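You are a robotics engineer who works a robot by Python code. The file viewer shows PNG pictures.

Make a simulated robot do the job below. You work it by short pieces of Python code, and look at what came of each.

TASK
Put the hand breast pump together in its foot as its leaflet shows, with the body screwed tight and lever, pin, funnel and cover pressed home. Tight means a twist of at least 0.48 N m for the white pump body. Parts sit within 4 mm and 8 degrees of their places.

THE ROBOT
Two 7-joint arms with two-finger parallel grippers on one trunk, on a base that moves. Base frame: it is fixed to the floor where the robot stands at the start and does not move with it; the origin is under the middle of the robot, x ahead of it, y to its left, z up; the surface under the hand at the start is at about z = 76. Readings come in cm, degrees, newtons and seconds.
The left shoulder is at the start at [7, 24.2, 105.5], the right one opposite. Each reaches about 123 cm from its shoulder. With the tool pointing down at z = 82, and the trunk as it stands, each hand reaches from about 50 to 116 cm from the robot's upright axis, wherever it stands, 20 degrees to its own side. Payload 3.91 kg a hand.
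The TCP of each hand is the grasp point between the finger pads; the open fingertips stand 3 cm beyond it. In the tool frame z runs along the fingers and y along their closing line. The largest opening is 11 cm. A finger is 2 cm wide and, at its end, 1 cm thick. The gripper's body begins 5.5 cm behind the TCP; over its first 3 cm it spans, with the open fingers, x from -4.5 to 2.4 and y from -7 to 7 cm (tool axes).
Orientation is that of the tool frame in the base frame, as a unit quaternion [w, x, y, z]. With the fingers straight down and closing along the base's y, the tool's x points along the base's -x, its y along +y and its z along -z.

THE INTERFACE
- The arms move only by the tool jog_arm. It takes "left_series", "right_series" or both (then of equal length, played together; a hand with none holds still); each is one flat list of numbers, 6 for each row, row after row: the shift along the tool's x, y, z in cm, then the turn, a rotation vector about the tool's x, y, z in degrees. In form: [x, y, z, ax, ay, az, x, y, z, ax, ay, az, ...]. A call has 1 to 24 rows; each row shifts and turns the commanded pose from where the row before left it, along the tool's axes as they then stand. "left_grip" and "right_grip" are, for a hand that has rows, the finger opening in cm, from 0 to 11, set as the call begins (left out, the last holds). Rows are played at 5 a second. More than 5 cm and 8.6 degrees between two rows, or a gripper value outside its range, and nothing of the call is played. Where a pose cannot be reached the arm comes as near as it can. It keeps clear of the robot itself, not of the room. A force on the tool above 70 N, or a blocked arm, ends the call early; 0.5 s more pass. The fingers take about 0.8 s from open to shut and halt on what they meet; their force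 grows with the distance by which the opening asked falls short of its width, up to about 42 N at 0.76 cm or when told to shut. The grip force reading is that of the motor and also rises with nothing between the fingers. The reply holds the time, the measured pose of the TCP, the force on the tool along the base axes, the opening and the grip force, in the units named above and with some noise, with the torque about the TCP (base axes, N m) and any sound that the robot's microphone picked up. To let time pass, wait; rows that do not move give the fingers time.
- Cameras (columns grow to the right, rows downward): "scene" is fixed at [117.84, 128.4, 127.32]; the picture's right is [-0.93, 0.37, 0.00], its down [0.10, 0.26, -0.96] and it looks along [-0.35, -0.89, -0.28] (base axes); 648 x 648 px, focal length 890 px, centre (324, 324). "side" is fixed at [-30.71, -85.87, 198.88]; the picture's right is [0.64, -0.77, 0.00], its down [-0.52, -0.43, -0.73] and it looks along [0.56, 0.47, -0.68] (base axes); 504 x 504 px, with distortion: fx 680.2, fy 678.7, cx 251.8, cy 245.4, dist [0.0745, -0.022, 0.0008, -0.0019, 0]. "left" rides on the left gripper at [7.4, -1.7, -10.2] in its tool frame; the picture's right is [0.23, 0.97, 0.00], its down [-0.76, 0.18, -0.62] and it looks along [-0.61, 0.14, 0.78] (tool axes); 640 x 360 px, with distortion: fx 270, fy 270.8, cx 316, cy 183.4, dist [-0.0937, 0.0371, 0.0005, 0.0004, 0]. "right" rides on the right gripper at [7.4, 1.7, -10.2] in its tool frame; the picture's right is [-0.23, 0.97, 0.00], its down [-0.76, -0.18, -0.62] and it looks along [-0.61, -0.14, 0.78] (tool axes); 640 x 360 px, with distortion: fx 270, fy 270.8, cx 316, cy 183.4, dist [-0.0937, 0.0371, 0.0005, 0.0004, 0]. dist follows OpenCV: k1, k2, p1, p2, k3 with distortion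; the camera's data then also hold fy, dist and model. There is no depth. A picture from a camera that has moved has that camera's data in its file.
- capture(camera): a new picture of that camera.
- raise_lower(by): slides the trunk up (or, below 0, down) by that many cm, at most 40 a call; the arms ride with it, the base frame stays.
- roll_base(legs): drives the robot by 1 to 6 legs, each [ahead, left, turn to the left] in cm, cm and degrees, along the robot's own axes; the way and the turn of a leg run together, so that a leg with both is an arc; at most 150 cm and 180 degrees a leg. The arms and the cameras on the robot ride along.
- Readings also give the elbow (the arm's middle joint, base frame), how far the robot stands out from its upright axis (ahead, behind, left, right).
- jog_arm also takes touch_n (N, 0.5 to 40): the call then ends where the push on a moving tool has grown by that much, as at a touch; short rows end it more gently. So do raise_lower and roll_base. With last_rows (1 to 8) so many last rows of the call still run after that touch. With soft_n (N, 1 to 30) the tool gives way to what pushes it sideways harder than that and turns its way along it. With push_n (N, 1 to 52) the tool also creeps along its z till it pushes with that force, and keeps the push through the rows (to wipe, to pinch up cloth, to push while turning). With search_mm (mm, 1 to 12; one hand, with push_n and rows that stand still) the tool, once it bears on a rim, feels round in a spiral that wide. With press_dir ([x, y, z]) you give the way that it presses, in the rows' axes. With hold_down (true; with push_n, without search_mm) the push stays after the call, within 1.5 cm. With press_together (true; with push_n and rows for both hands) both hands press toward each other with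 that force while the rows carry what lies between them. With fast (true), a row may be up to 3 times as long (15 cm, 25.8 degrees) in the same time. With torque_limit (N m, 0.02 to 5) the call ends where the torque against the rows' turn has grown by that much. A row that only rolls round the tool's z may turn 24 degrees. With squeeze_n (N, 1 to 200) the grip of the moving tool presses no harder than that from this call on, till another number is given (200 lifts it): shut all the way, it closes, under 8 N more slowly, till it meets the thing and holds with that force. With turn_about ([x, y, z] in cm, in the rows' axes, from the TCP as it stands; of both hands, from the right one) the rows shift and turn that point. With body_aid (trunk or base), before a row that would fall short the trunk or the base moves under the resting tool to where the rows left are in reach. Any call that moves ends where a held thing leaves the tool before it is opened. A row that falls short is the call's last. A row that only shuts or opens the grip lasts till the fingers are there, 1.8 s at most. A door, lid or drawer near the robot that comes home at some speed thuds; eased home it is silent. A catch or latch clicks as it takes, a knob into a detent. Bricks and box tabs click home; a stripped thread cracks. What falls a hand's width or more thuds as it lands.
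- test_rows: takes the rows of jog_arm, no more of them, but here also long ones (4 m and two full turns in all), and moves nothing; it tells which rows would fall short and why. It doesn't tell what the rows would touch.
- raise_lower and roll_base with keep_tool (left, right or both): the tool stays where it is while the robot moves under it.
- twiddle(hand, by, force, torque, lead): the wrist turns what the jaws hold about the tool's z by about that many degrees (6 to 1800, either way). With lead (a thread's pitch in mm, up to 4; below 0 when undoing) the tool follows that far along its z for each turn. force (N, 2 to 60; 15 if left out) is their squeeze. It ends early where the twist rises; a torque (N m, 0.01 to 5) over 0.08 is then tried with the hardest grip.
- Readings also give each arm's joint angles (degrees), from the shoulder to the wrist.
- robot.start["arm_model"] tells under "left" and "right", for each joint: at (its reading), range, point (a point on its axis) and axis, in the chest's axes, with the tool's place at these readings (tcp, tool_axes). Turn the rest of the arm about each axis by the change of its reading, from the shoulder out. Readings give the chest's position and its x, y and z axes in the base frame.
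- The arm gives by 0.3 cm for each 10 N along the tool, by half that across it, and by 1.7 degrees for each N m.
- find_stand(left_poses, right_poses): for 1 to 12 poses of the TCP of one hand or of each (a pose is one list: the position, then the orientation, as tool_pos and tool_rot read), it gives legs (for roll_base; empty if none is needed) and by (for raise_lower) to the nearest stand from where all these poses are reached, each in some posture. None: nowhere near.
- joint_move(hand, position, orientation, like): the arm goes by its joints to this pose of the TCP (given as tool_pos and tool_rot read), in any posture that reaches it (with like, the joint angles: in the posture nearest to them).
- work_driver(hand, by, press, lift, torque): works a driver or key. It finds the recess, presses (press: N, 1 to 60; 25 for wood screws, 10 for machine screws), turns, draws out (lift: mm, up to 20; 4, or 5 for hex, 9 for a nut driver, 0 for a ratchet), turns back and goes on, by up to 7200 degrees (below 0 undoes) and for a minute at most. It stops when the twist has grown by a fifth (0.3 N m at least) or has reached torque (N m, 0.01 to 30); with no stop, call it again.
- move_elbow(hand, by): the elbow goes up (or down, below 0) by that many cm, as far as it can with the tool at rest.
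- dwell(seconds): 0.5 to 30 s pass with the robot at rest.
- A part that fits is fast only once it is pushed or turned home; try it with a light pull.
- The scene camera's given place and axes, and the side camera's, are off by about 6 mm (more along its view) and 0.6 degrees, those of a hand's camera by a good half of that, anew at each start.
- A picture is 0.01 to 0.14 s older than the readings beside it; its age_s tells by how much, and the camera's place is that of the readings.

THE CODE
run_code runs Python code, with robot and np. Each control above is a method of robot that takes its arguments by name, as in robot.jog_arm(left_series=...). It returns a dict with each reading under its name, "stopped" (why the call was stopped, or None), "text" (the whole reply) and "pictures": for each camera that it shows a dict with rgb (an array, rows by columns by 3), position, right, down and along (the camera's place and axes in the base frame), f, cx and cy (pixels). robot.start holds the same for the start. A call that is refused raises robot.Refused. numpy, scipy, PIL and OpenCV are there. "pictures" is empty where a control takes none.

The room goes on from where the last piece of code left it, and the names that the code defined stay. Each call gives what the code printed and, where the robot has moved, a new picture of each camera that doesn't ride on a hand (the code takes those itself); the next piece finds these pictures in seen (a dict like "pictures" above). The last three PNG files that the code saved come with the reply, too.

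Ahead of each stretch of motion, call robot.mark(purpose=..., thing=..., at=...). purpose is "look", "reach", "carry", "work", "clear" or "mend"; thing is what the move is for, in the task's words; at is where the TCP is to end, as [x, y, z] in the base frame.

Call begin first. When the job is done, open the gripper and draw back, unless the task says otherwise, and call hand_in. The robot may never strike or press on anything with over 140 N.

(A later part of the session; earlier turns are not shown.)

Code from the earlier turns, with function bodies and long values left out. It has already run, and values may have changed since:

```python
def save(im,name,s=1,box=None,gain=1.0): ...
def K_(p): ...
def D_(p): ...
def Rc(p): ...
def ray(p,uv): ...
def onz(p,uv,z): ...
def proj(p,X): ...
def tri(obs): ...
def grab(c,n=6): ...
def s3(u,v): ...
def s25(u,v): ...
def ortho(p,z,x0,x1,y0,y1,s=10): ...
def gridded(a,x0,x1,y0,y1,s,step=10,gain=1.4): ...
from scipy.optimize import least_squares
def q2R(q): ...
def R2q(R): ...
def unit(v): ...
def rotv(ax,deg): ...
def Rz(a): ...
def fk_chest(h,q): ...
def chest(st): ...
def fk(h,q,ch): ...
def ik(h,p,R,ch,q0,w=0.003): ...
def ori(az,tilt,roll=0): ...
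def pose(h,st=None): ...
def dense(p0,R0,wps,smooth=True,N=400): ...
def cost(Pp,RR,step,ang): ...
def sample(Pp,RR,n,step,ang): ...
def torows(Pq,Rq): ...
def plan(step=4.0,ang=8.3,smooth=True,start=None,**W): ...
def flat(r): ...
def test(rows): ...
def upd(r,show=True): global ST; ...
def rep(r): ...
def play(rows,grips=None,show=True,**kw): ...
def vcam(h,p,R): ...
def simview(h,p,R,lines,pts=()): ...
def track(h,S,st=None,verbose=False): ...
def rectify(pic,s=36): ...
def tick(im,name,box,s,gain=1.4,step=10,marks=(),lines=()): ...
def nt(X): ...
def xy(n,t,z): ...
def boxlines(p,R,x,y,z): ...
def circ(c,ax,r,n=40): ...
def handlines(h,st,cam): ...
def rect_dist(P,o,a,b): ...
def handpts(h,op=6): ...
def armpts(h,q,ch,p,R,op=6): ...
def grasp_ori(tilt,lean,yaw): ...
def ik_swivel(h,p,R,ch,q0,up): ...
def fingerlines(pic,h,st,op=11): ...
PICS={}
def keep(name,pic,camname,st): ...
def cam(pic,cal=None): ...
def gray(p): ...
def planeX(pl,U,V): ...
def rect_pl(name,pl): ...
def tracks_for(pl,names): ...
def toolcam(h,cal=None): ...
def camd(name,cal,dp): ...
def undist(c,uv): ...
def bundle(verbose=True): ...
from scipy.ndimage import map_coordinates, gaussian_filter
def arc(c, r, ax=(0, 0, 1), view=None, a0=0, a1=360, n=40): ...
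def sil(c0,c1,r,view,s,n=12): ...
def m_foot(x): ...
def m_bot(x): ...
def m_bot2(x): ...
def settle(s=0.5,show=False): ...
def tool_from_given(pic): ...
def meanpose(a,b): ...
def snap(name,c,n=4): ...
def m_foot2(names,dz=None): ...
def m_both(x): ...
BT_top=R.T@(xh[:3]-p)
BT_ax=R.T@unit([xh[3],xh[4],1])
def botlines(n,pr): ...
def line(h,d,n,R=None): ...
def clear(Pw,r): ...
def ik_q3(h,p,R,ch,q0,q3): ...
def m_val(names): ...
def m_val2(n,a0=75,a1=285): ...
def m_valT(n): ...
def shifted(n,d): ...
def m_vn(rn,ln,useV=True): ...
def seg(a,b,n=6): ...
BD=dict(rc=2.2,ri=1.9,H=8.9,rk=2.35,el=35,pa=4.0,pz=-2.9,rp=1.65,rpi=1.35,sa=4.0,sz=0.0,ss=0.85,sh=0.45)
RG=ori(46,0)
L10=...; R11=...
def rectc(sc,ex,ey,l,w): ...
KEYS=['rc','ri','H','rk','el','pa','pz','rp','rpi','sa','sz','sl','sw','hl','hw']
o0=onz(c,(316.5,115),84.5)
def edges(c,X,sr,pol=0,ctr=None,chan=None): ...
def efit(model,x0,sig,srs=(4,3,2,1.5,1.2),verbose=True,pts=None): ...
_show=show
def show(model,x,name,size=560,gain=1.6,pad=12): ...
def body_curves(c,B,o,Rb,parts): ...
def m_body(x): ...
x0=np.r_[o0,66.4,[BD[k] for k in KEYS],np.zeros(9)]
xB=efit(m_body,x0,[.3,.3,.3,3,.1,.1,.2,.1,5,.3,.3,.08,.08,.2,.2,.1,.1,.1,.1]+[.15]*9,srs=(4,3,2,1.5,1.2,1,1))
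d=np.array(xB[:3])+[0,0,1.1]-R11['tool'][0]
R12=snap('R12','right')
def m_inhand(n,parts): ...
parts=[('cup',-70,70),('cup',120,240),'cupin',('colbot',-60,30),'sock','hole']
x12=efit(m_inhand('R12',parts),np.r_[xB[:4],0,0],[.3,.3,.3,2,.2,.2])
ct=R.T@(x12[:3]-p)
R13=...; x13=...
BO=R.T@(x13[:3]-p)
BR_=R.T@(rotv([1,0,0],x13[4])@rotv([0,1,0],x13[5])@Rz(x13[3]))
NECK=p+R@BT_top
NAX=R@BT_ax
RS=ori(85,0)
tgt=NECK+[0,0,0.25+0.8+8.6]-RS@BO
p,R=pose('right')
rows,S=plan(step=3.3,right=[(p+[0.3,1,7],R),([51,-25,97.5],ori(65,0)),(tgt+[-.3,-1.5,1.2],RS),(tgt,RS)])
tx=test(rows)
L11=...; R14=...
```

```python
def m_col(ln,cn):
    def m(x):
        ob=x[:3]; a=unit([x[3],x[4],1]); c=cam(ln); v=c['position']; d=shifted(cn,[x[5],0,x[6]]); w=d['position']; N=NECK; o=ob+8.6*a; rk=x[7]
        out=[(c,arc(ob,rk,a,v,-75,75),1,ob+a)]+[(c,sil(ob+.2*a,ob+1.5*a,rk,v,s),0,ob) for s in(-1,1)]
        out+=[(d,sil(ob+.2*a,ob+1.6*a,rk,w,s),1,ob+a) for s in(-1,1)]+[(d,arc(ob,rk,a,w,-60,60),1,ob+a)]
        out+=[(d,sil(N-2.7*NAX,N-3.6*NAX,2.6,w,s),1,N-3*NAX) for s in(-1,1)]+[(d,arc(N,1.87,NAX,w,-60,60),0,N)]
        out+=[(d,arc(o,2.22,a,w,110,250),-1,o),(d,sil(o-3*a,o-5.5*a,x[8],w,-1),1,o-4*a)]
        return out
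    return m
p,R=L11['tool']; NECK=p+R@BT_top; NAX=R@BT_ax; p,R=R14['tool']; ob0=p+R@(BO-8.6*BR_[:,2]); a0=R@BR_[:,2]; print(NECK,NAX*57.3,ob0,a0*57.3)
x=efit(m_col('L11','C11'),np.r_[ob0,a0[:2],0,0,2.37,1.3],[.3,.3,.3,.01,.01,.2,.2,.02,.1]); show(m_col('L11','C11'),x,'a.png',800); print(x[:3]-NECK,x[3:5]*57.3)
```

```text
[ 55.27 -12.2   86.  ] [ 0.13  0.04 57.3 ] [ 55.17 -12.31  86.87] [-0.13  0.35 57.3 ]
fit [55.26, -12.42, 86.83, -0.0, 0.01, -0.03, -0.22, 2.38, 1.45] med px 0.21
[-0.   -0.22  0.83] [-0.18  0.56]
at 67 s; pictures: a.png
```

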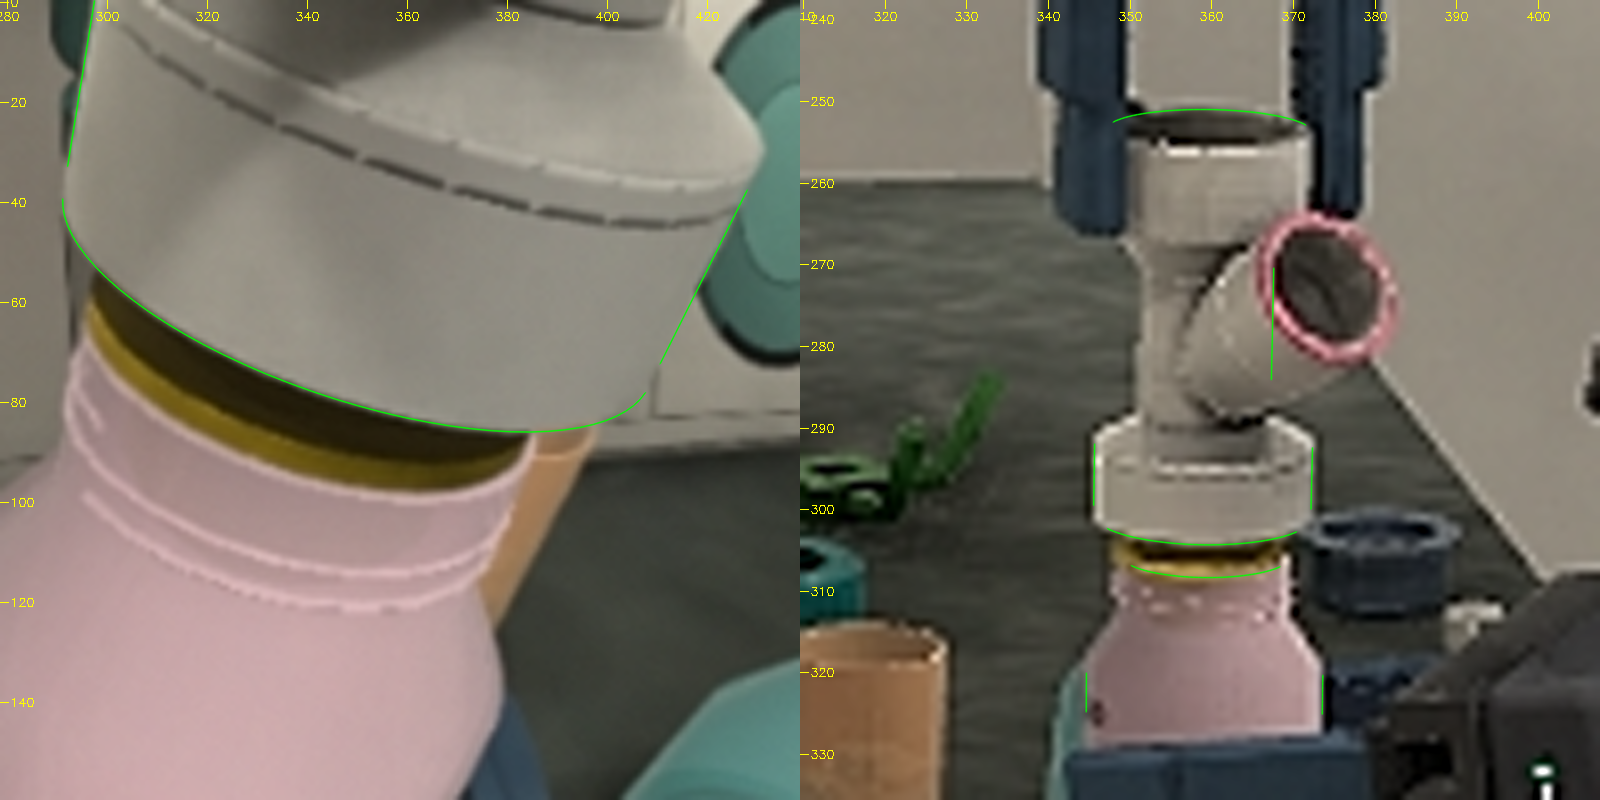

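```python
p,R=pose('right'); Rn=rotv([1,0,0],0.4)@R; d=np.array([0.03,0.19,0])+(R-Rn)@np.array([0,0,9.7])
rows,S=plan(step=0.3,smooth=False,right=[(p+d+[0,0,-.3],Rn),(p+d+[0,0,-2.6],Rn)])
robot.mark(purpose='carry',thing='white pump body onto the bottle',at=[55.2,-12.1,94.8])
play(rows,touch_n=4); settle(0.5,True)
L12=snap('L12','left');C12=snap('C12','scene')
save(np.hstack([tick(L12,None,(240,0,440,160),5,1.5),tick(C12,None,(325,245,395,345),8,1.7)]),'a.png')
```

```text
t 69.3 stopped: stopped in row 7 (right hand): the force on the tool changed by as much as was asked; the commanded pose now lies on the row's line, as far along as the tool got
  left [54.36, -11.38, 81.83] [0.247, 0.709, -0.295, 0.591] F [-0.2, 1.1, -0.2] T [-0.07, 0.04, 0.01] open 5.07 33.5 q [-10.6, 9.8, -34.7, 106.5, -140.9, 15.2, -38.0]
  right [55.32, -11.98, 95.17] [-0.002, -0.674, 0.739, -0.004] F [0.3, -0.6, 1.0] T [-0.04, 0.08, 0.01] open 4.2 42.0 q [96.7, 34.3, -131.7, 123.9, -108.8, 56.3, -171.2]
   right joints allow a turn about the tool's z of: [360.0, 0.0] | stopped in row 7 (right hand): the force on the tool changed by as much as was asked; the commanded pose now lies on the row's line, as far along as the tool got
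t 69.8 stopped: None
  left [54.37, -11.38, 81.83] [0.248, 0.708, -0.295, 0.592] F [0.4, 0.2, -0.2] T [-0.08, 0.04, 0.0] open 5.07 32.8 q [-10.6, 9.8, -34.7, 106.5, -140.9, 15.2, -38.0]
  right [55.32, -11.99, 95.17] [-0.001, -0.674, 0.739, -0.002] F [-1.0, -1.5, 0.4] T [-0.03, 0.05, -0.03] open 4.2 41.8 q [96.8, 34.3, -131.7, 123.9, -108.8, 56.3, -171.2]
at 70 s; pictures: scene, side, a.png
```

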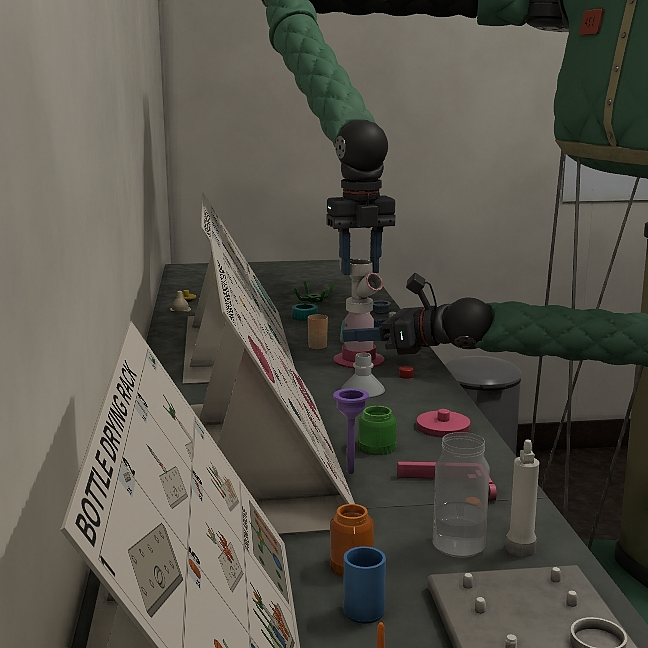

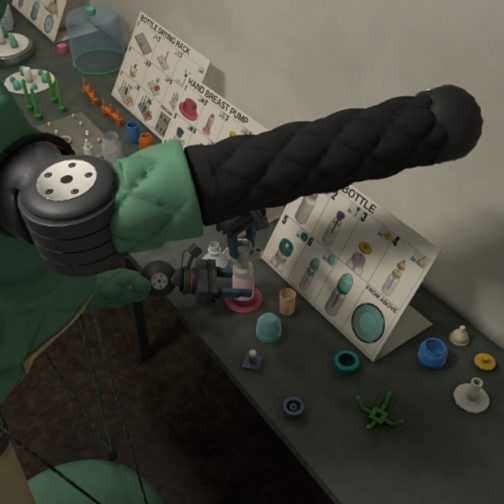

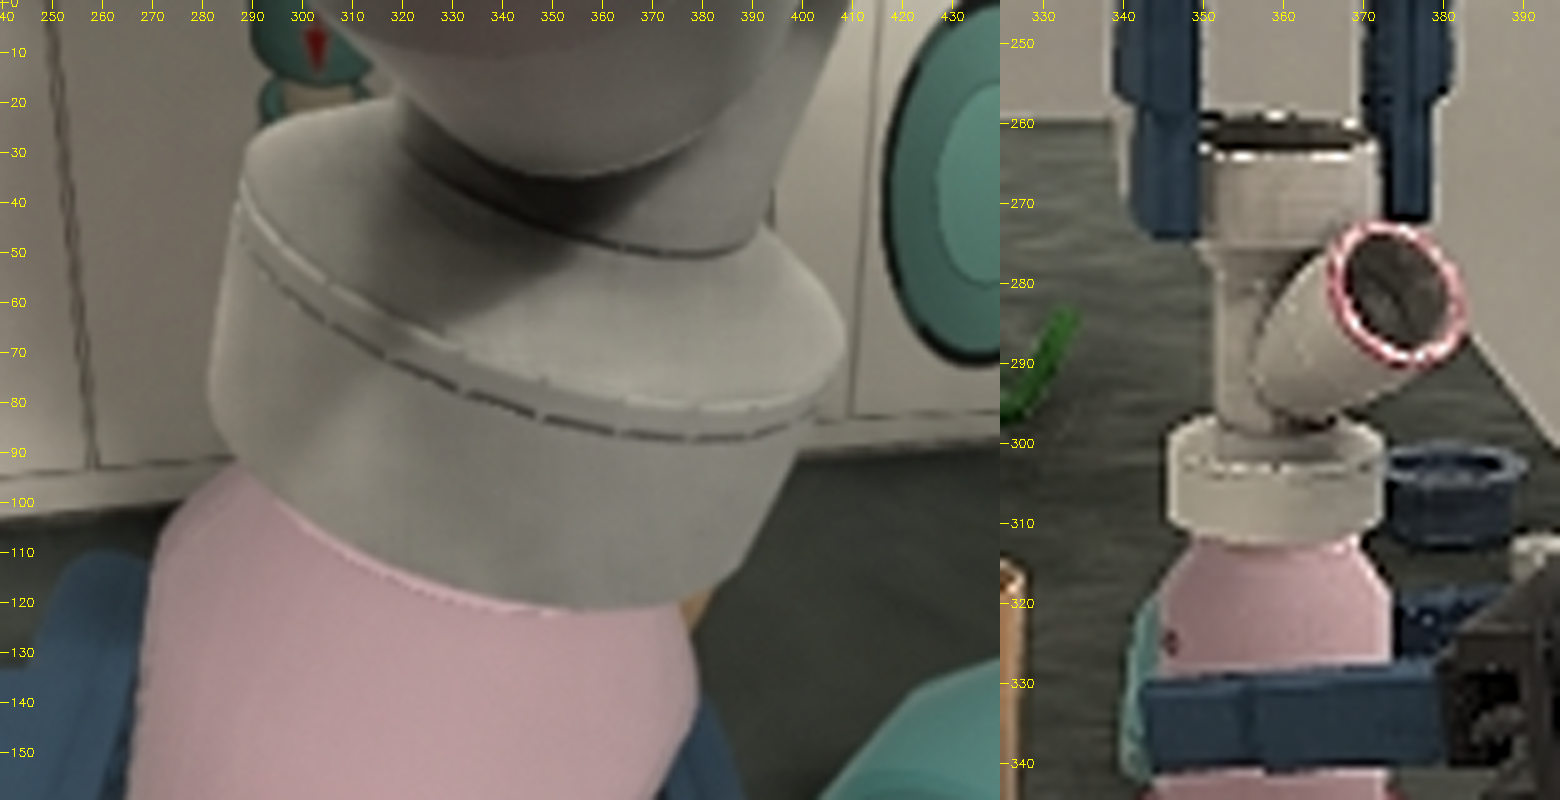

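```python
def yaw(h):
    R=pose(h)[1]; return float(np.degrees(np.arctan2(-R[1,0],-R[0,0])))
y0=yaw('right'); print(y0)
robot.mark(purpose='work',thing='white pump body (screw on)',at=[55.3,-12.1,94.9])
r=upd(robot.jog_arm(right_series=[0,0,0,0,0,12]*17,push_n=6,torque_limit=0.2,turn_about=[0.05,-0.02,0]))
print(yaw('right'))
L13=snap('L13','left');C13=snap('C13','scene')
save(np.hstack([tick(L13,None,(240,0,440,160),5,1.5),tick(C13,None,(325,245,395,345),8,1.7)]),'a.png')
```

```text
84.73214755248674
t 73.6 stopped: None
  left [54.38, -11.29, 81.79] [0.249, 0.708, -0.293, 0.592] F [2.6, 4.2, -0.2] T [-0.24, 0.13, -0.01] open 5.07 33.1 q [-10.5, 10.0, -34.8, 106.4, -140.5, 15.0, -37.9]
  right [55.13, -12.15, 94.91] [0.005, 0.861, 0.508, -0.004] F [-3.0, -5.0, 6.4] T [-0.25, 0.14, 0.04] open 4.2 41.6 q [71.2, 44.2, -101.6, 123.6, -115.7, 78.5, 22.6]
   right joints allow a turn about the tool's z of: [180.0, -210.0]
-118.91936365412435
at 74 s; pictures: scene, side, a.png
```

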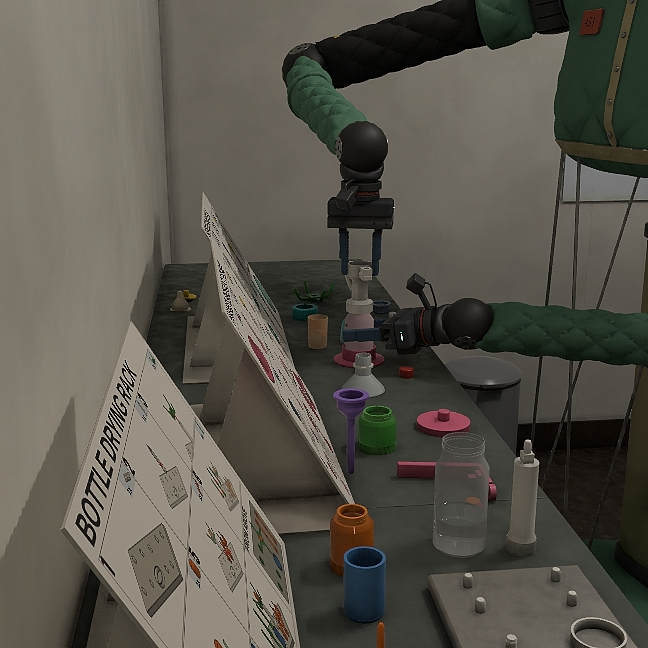

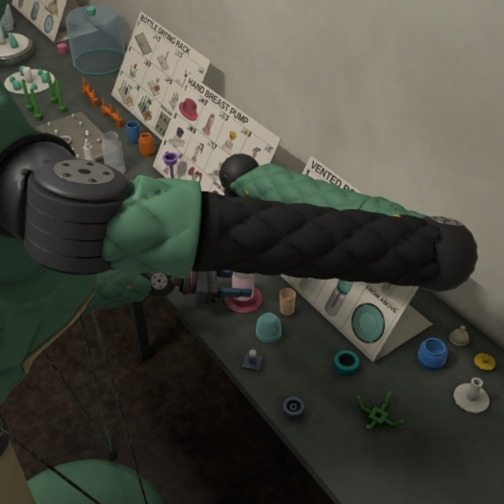

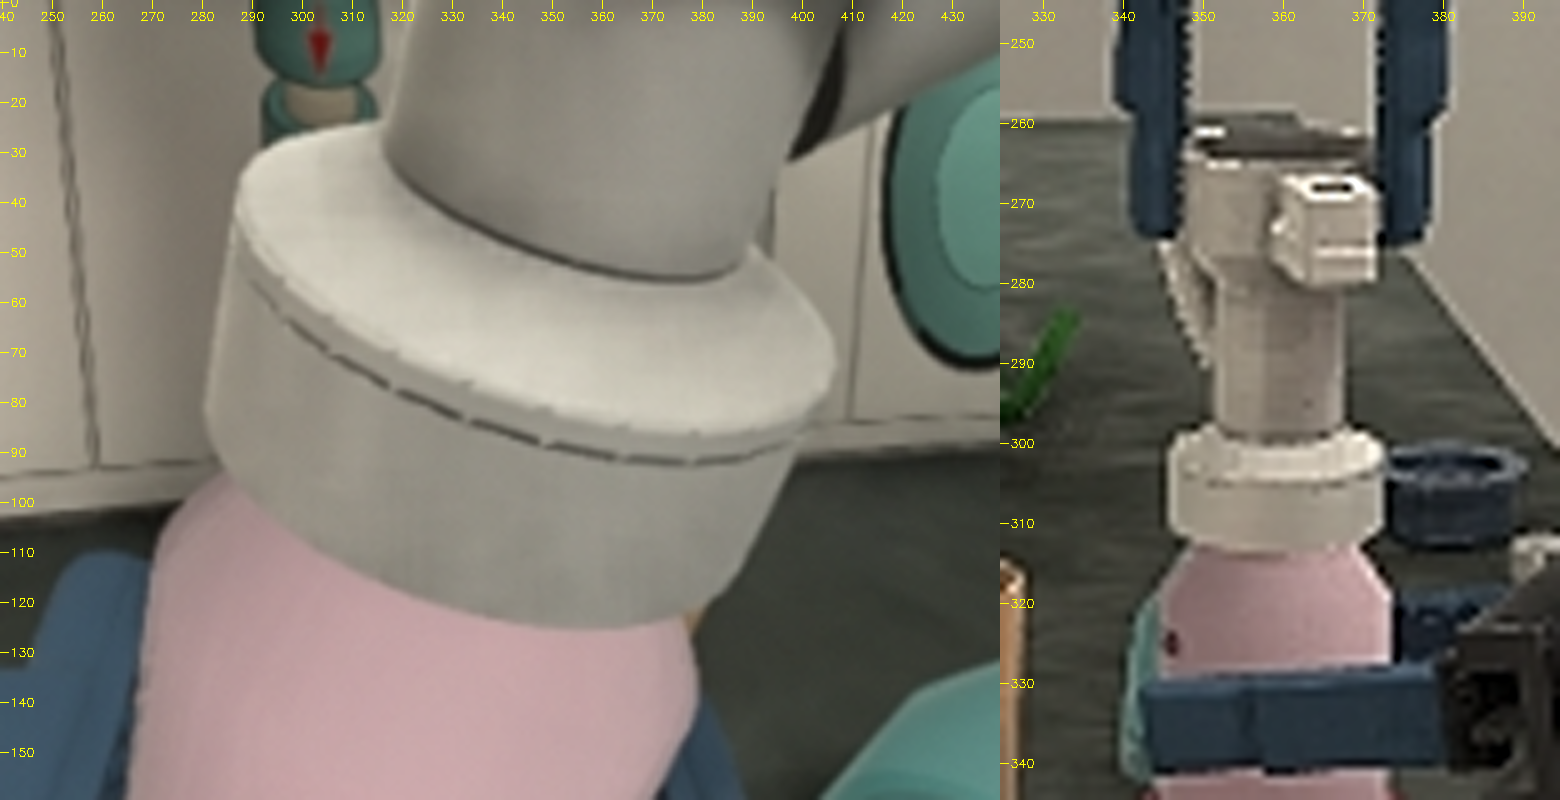

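```python
R=pose('right')[1]; d=R.T@np.array([-0.05,-0.08,0])
r=upd(robot.jog_arm(right_series=[float(d[0]),float(d[1]),0,0,0,7]+[0,0,0,0,0,7]*22,push_n=5,torque_limit=0.25,turn_about=[0.05,-0.02,0]))
print(yaw('right')); settle(0.6,True)
L14=snap('L14','left');C14=snap('C14','scene')
save(np.hstack([tick(L14,None,(240,0,440,160),5,1.5),tick(C14,None,(325,245,395,345),8,1.7)]),'a.png')
```

```text
t 78.6 stopped: None
  left [54.42, -11.33, 81.83] [0.248, 0.707, -0.297, 0.592] F [-0.4, 0.1, 0.8] T [-0.02, -0.01, -0.06] open 5.07 32.9 q [-10.5, 9.9, -34.8, 106.4, -140.9, 15.2, -38.0]
  right [55.23, -12.1, 94.84] [0.0, -0.643, 0.766, -0.002] F [1.0, -0.1, 2.6] T [-0.02, -0.1, 0.04] open 4.2 41.4 q [46.8, 43.6, -73.7, 123.6, -124.0, 94.1, 174.2]
   right joints allow a turn about the tool's z of: [20.0, -360.0]
80.0216897713134
t 79.2 stopped: None
  left [54.41, -11.34, 81.83] [0.245, 0.708, -0.295, 0.592] F [0.0, -0.4, 0.2] T [0.04, 0.04, -0.06] open 5.07 33.7 q [-10.5, 9.8, -34.8, 106.3, -140.9, 15.2, -38.1]
  right [55.22, -12.12, 94.83] [0.0, -0.643, 0.766, -0.002] F [-0.4, 0.0, 4.7] T [-0.04, 0.06, 0.03] open 4.2 41.4 q [43.7, 42.9, -70.2, 123.6, -125.3, 96.0, 172.8]
at 79 s; pictures: scene, side, a.png
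```

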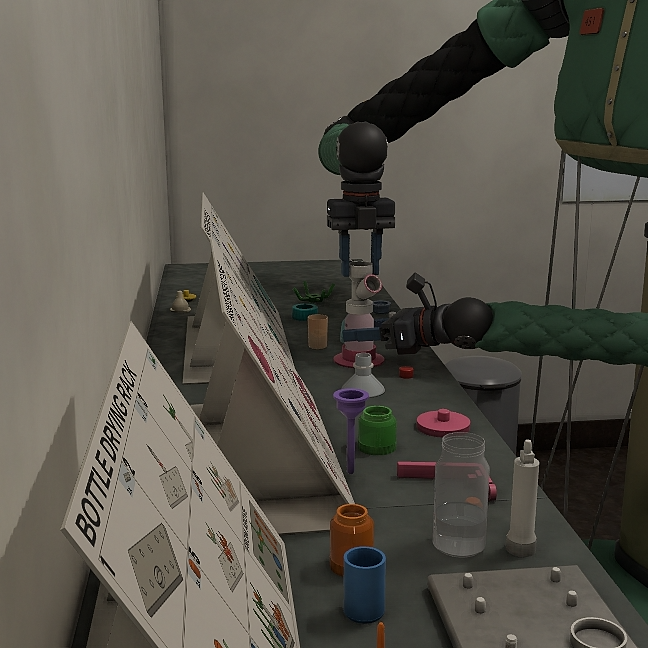

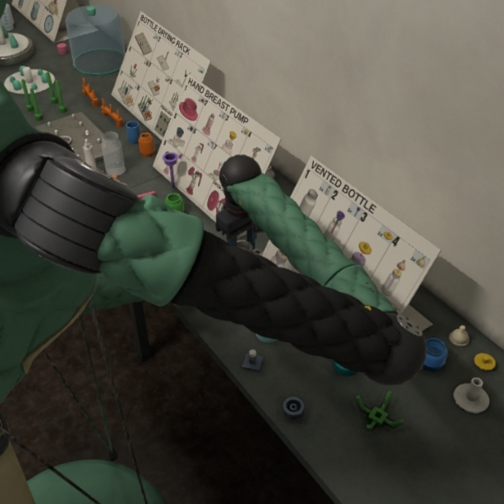

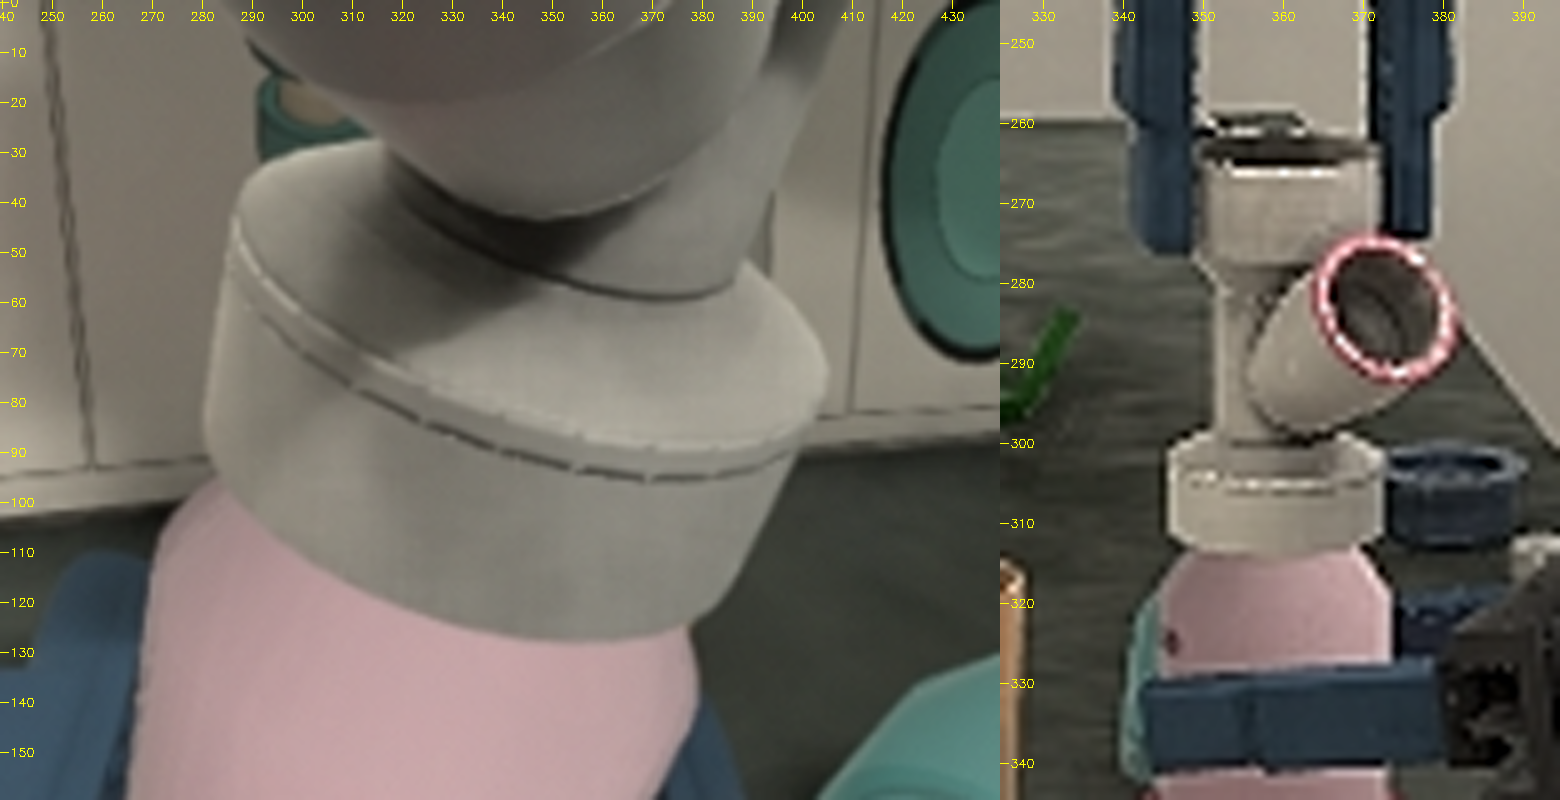

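```python
def m_col2(n):
    def m(x):
        c=cam(n); v=c['position']; p,R=PICS[n]['tool']; N=p+R@BT_top; a=R@BT_ax; ob=N+np.array([x[0],x[1],x[2]])
        return [(c,arc(ob,2.37,a,v,-70,70),0,ob+a)]+[(c,sil(ob+.2*a,ob+1.4*a,2.37,v,s),0,ob) for s in(-1,1)]
    return m
for n,z in (('L12',-.6),('L13',-.8),('L14',-.95)):
    x=efit(m_col2(n),[0,0,z],[.03,.03,.3])
c=cam('L14'); p,R=L14['tool']; N=p+R@BT_top
tick(L14,'a.png',(260,10,420,140),7,1.5,lines=[proj(c,arc(N+[x[0],x[1],x[2]+h],2.37,view=c['position'],a0=-20,a1=20)) for h in (0,1.2,1.4,1.6,1.8)])
```

```text
fit [-0.02, 0.02, -0.62] med px 0.12
fit [-0.02, 0.01, -0.8] med px 0.1
fit [-0.01, 0.01, -0.92] med px 0.1
at 79 s; pictures: a.png
```

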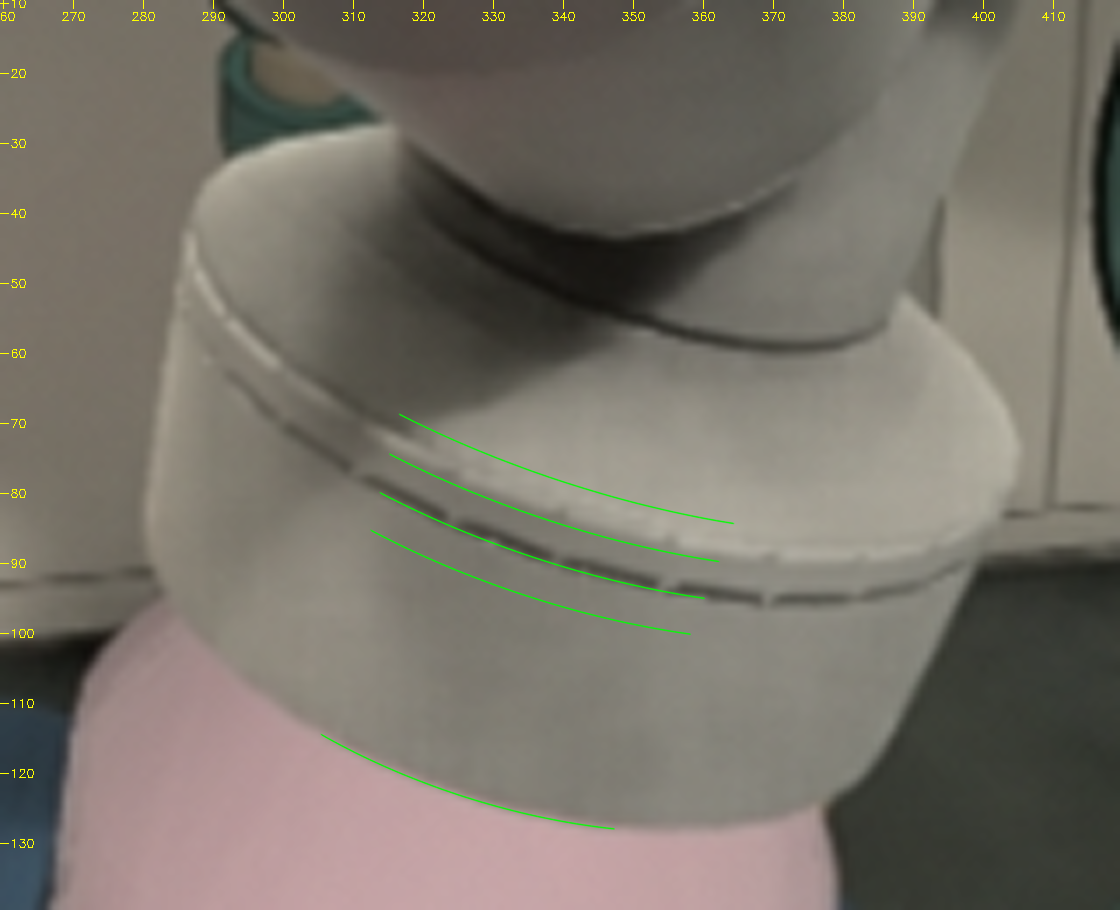

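```python
rw=[0,0,0,0,0,0]+[0,0,-0.1,0,0,-8]+[0,0,0,0,0,-14]+[0,0,0,0,0,-24]*13+[0,0,0,0,0,-18]
tx=robot.test_rows(right_series=rw)['text']; print(tx)
if 'every row' in tx:
    robot.mark(purpose='work',thing='white pump body (new grip for the next turn)',at=[55.2,-12.1,94.9])
    r=upd(robot.jog_arm(right_series=rw,right_grip=11)); settle(); print(yaw('right'),pose('right')[0])
    R15=snap('R15','right'); parts=[('cup',-70,70),('cup',120,240),'cupin','sock','hole']
    x15=efit(m_inhand('R15',parts),[55.27,-12.2,93.68,99.5,0,0],[.3,.3,.3,4,.2,.2],srs=(6,4,3,2,1.5,1.2)); p,R=R15['tool']; ct=R.T@(x15[:3]-p); print(ct); show(m_inhand('R15',parts),x15,'a.png',700,pad=30)
```

```text
every row is in reach
t 83.7 stopped: None
  left [54.42, -11.33, 81.84] [0.246, 0.708, -0.294, 0.593] F [-0.5, 0.7, 0.9] T [0.03, 0.04, 0.0] open 5.07 33.2 q [-10.6, 9.8, -34.8, 106.3, -140.9, 15.1, -38.1]
  right [55.25, -11.99, 94.59] [0.001, -0.587, 0.809, -0.001] F [-0.5, 0.8, -0.1] T [0.02, 0.02, -0.02] open 10.98 0.0 q [85.9, 40.3, -119.3, 123.6, -112.3, 65.9, -162.9]
   right joints allow a turn about the tool's z of: [360.0, -10.0]
71.7684614130815 [ 55.26 -11.97  94.6 ]
fit [55.26, -12.07, 93.6, 99.34, -0.03, -0.01] med px 0.2
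[ 0.01 -0.    1.02]
at 84 s; pictures: scene, side, a.png
```

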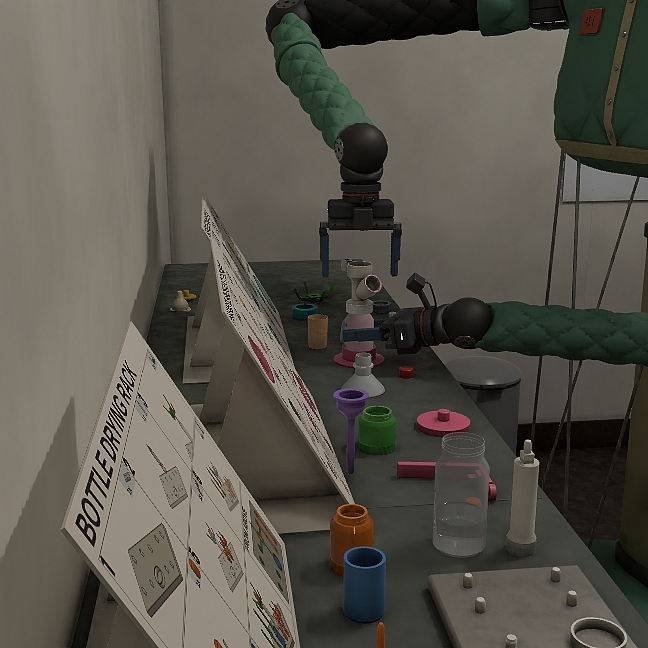

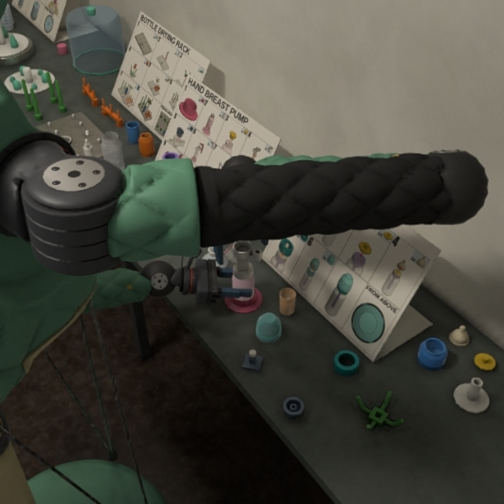

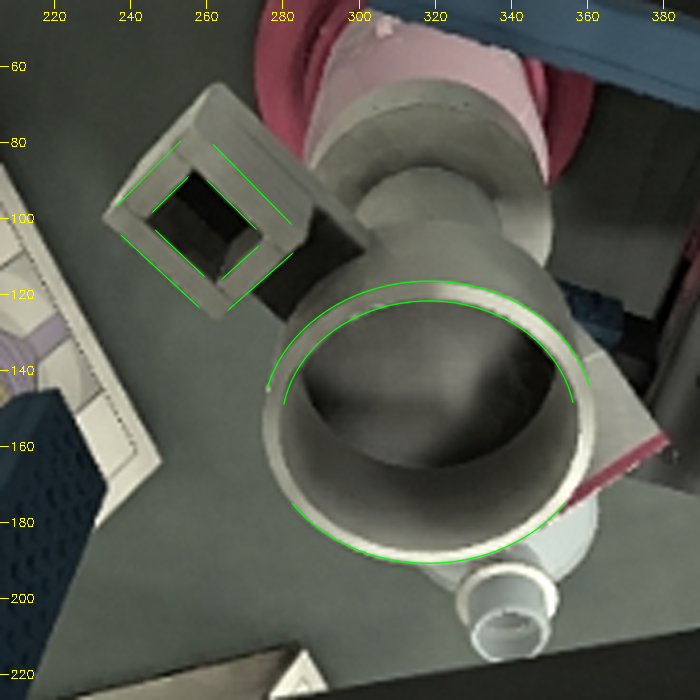

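```python
robot.mark(purpose='work',thing='white pump body (screw tight)',at=[55.25,-12.0,94.4])
r=upd(robot.jog_arm(right_series=[0]*6,right_grip=0))
if 4.0<r['right_opening']<4.5:
    r=upd(robot.jog_arm(right_series=[0,0,0,0,0,10]*24,push_n=4,torque_limit=0.2)); print(yaw('right')); settle(0.6,True)
    L15=snap('L15','left'); x=efit(m_col2('L15'),[0,0,-1.05],[.03,.03,.3]); tick(L15,'a.png',(240,0,440,160),5,1.5)
```

```text
t 86.2 stopped: None
  left [54.41, -11.33, 81.84] [0.247, 0.708, -0.294, 0.593] F [0.5, 0.6, -0.3] T [-0.13, 0.03, 0.01] open 5.07 33.0 q [-10.5, 9.9, -34.9, 106.3, -140.7, 14.9, -38.0]
  right [55.22, -11.96, 94.61] [0.002, -0.586, 0.81, -0.001] F [0.0, 0.7, 1.5] T [0.05, 0.06, -0.04] open 4.3 42.3 q [85.9, 40.2, -119.2, 123.6, -112.2, 66.1, -162.6]
   right joints allow a turn about the tool's z of: [360.0, -10.0]
t 91.4 stopped: None
  left [54.45, -11.29, 81.83] [0.248, 0.708, -0.296, 0.591] F [1.6, 2.1, -0.5] T [0.1, 0.09, 0.0] open 5.07 32.6 q [-10.5, 9.9, -34.8, 106.3, -140.8, 15.1, -38.0]
  right [55.19, -12.16, 94.49] [0.003, 0.994, 0.105, -0.002] F [-2.3, -1.3, 2.4] T [-0.07, 0.18, 0.08] open 4.3 42.0 q [54.1, 44.7, -82.5, 123.3, -121.2, 89.0, 65.2]
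   right joints allow a turn about the tool's z of: [130.0, -250.0]
-167.94071530035146
t 92.0 stopped: None
  left [54.45, -11.3, 81.83] [0.247, 0.708, -0.296, 0.592] F [1.0, 1.9, -0.4] T [-0.1, -0.01, 0.05] open 5.07 32.5 q [-10.5, 9.8, -34.8, 106.3, -140.8, 15.1, -38.0]
  right [55.19, -12.16, 94.49] [0.003, 0.995, 0.105, -0.002] F [-1.2, -0.5, 4.5] T [0.04, 0.3, 0.02] open 4.3 41.8 q [54.1, 44.7, -82.5, 123.3, -121.3, 89.0, 65.3]
fit [-0.01, 0.01, -1.13] med px 0.13
at 92 s; pictures: scene, side, a.png
```

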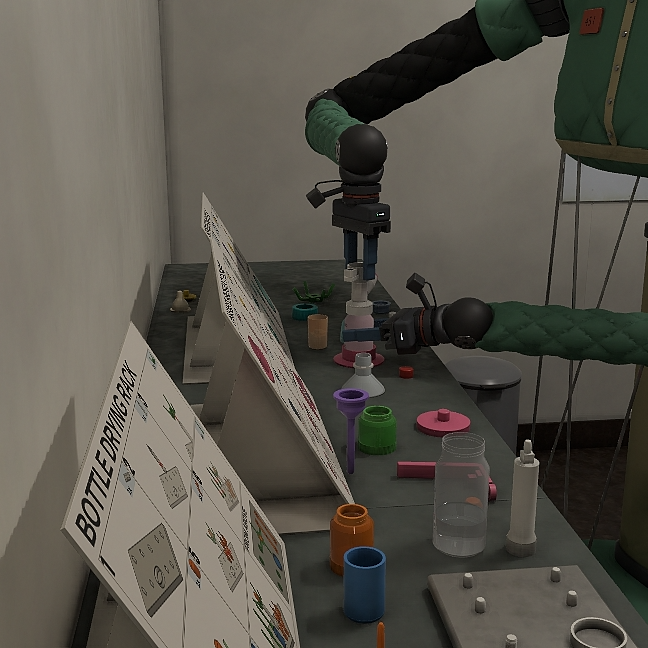

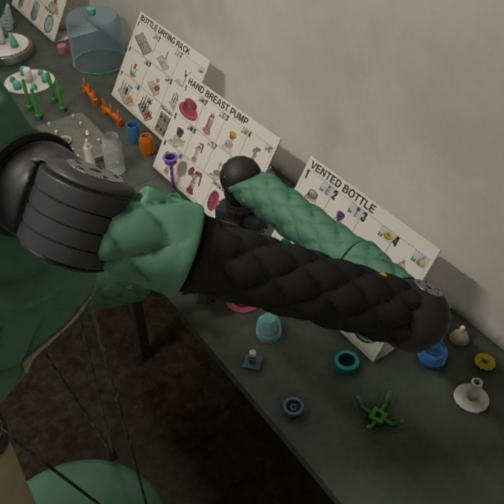

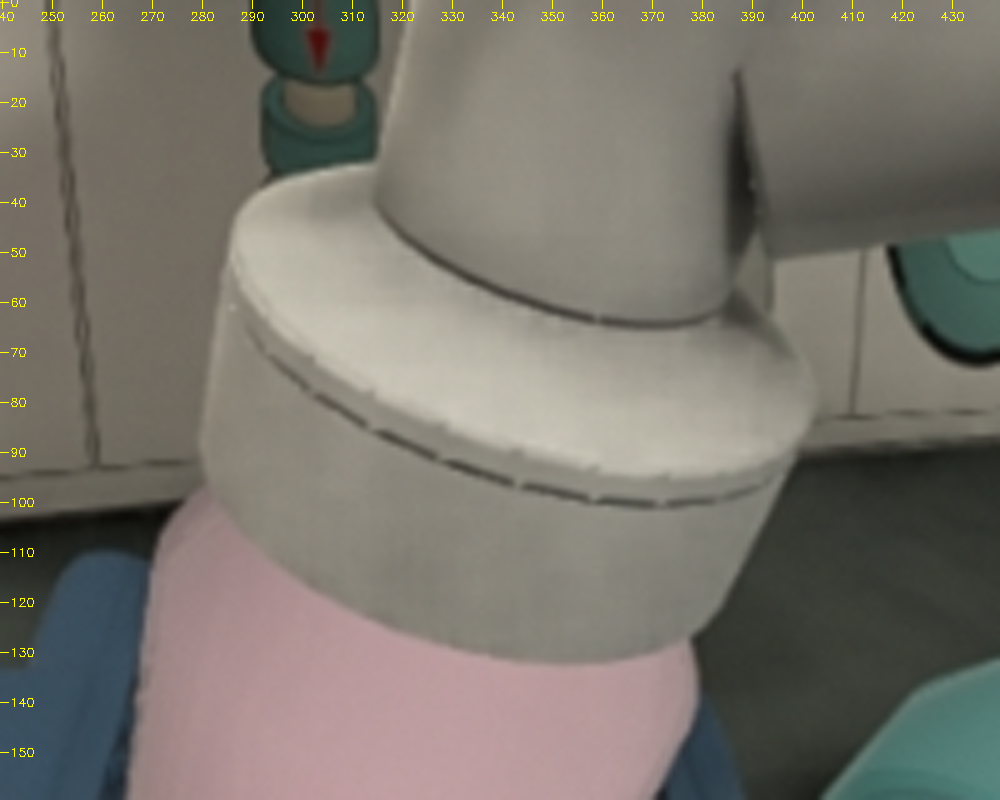

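```python
r=upd(robot.jog_arm(right_series=[0,0,0,0,0,5]*24,push_n=4,torque_limit=0.25)); print(yaw('right')); settle(0.6,True)
L16=snap('L16','left'); x=efit(m_col2('L16'),[0,0,-1.2],[.03,.03,.3]); tick(L16,'a.png',(240,0,440,160),5,1.5)
```

```text
t 97.5 stopped: stopped in row 24 (right hand): the torque grew by the amount asked; the commanded pose is now the measured one
  left [54.44, -11.34, 81.84] [0.248, 0.708, -0.296, 0.591] F [1.6, -0.3, 1.2] T [-0.09, -0.11, 0.12] open 5.07 32.8 q [-10.3, 10.0, -34.9, 106.2, -140.6, 15.2, -38.0]
  right [55.28, -12.04, 94.4] [0.001, -0.617, 0.787, -0.001] F [-0.5, 0.2, 0.5] T [0.13, -0.03, -0.13] open 4.3 42.2 q [35.6, 40.3, -61.0, 123.2, -129.3, 101.1, 172.2]
   right joints allow a turn about the tool's z of: [10.0, -360.0] | stopped in row 24 (right hand): the torque grew by the amount asked; the commanded pose is now the measured one
76.1921980849856
t 98.1 stopped: None
  left [54.43, -11.34, 81.84] [0.249, 0.708, -0.296, 0.591] F [1.9, 0.9, 1.6] T [-0.08, -0.06, 0.1] open 5.07 33.4 q [-10.3, 10.1, -35.0, 106.2, -140.5, 15.2, -38.0]
  right [55.28, -12.05, 94.4] [0.0, -0.617, 0.787, 0.0] F [0.3, 0.2, 0.3] T [0.14, 0.07, -0.08] open 4.3 42.1 q [35.6, 40.3, -61.0, 123.2, -129.2, 101.1, 172.1]
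fit [-0.01, 0.01, -1.22] med px 0.12
at 98 s; pictures: scene, side, a.png
```

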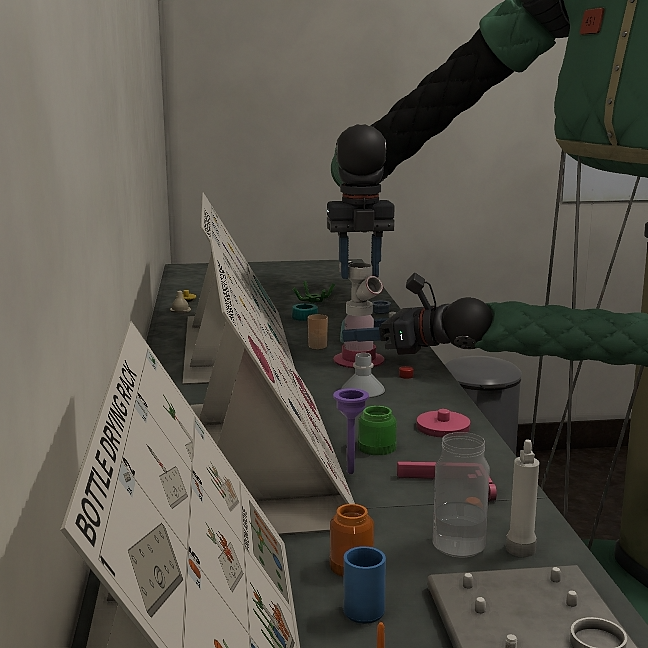

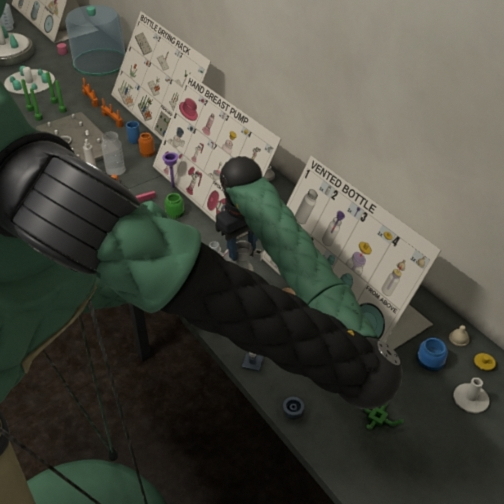

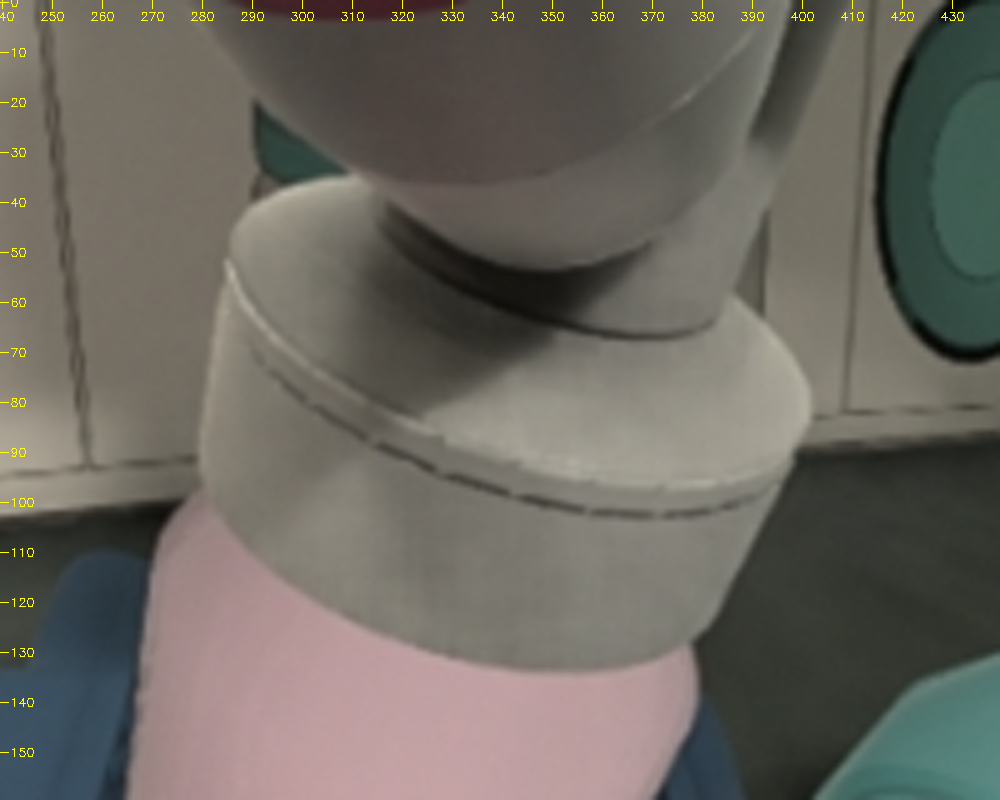

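```python
def meanFT(h,n=1,s=1.0):
    F=[];T=[]
    for _ in range(n):
        r=settle(s); F.append(r[h+'_wrist_force']);T.append(r[h+'_wrist_torque'])
    return np.mean(F,0),np.mean(T,0)
rw=[0,0,0,0,0,1.0]*6; print(robot.test_rows(right_series=rw)['text'])
r=upd(robot.jog_arm(right_series=rw+[0]*12,torque_limit=0.8)); print(yaw('right')); settle(0.6,True)
```

```text
every row is in reach
t 100.1 stopped: None
  left [54.4, -11.34, 81.84] [0.252, 0.706, -0.301, 0.589] F [-0.2, -1.5, 1.8] T [0.05, 0.07, -0.35] open 5.07 33.0 q [-9.6, 10.9, -35.7, 106.1, -139.7, 15.1, -37.9]
  right [55.25, -12.07, 94.39] [-0.001, -0.58, 0.814, 0.0] F [-0.1, 0.9, 1.2] T [0.12, -0.14, 0.3] open 4.3 42.6 q [28.4, 36.6, -52.2, 123.2, -133.7, 106.5, 172.4]
   right joints allow a turn about the tool's z of: [10.0, -360.0]
70.94213286030966
t 100.7 stopped: None
  left [54.4, -11.34, 81.84] [0.251, 0.707, -0.3, 0.589] F [-0.4, -1.0, 1.5] T [0.05, 0.07, -0.19] open 5.07 32.4 q [-9.8, 10.7, -35.5, 106.1, -139.9, 15.1, -38.0]
  right [55.26, -12.07, 94.39] [-0.001, -0.579, 0.815, 0.0] F [-0.3, 0.4, 1.1] T [0.03, -0.08, 0.19] open 4.3 41.9 q [28.3, 36.6, -52.2, 123.1, -133.7, 106.5, 172.6]
at 101 s; pictures: scene, side
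```

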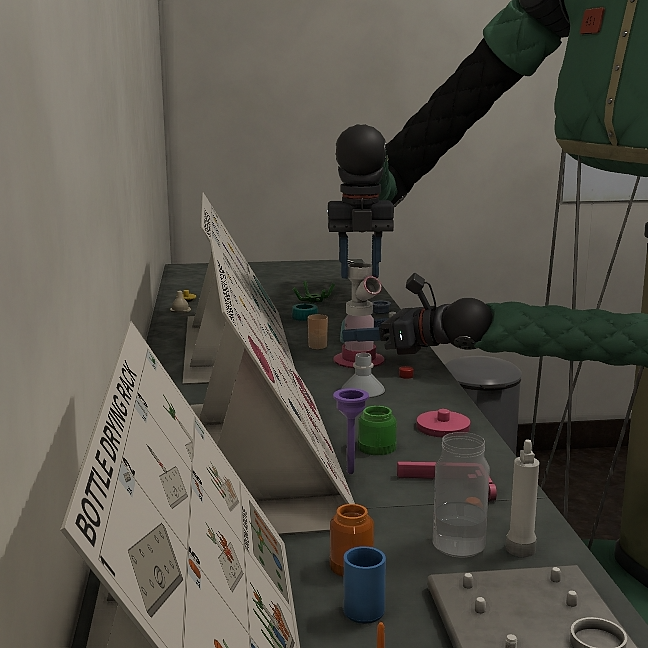

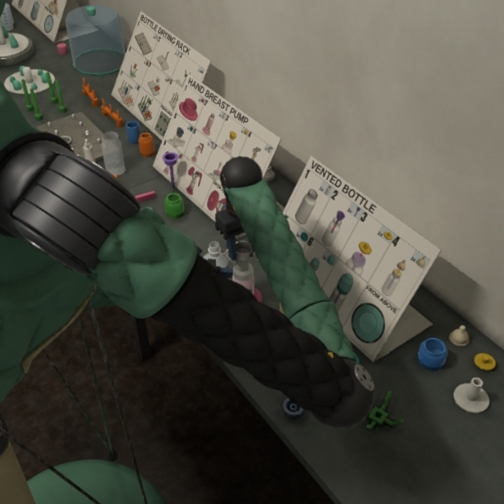

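```python
R16=snap('R16','right'); parts=[('cup',-70,70),('cup',120,240),'cupin','sock','hole']
x16=efit(m_inhand('R16',parts),[55.27,-12.1,93.3,yaw('right')+27.5,0,0],[.3,.3,.3,4,.2,.2],srs=(6,4,3,2,1.5,1.2)); p,R=R16['tool']; print(R.T@(x16[:3]-p),x16[3]-yaw('right'))
C15=snap('C15','scene');L17=snap('L17','left')
save(np.hstack([tick(C12,None,(335,295,385,365),10,1.7),tick(C14,None,(335,295,385,365),10,1.7),tick(C15,None,(335,295,385,365),10,1.7)]),'a.png')
piv=[float(v) for v in BT_top-4.2*BT_ax]; print(piv)
def lrot(deg,n):
    p,R=pose('left'); c=p+R@np.array(piv); W=[(c+Rz(deg*(i+1)/n)@(p-c),Rz(deg*(i+1)/n)@R) for i in range(n)]
    return torows(np.array([p]+[w[0] for w in W]),np.array([R]+[w[1] for w in W]))
for dg in (15,25,35): print(dg,test({'left':lrot(dg,12)}))
```

```text
fit [55.31, -12.07, 93.31, 98.36, -0.03, -0.0] med px 0.2
[-0.04 -0.04  1.05] 27.580038757497903
[0.3128060355972915, -0.0020245124969339723, 1.224803091002167]
15 12 rows: every row is in reach
25 12 rows: every row is in reach
35 12 rows: left hand would fall short: row 5, 6, 7, 8, 9, 10, 11, 12 (row 5: the arm would meet the robot's body; short by 0.1 cm and 3.0 degrees; another posture of the arm reaches the last pose; with body_aid the robot looks for a place from which the rows are in reach)
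at 101 s; pictures: scene, side, a.png
```

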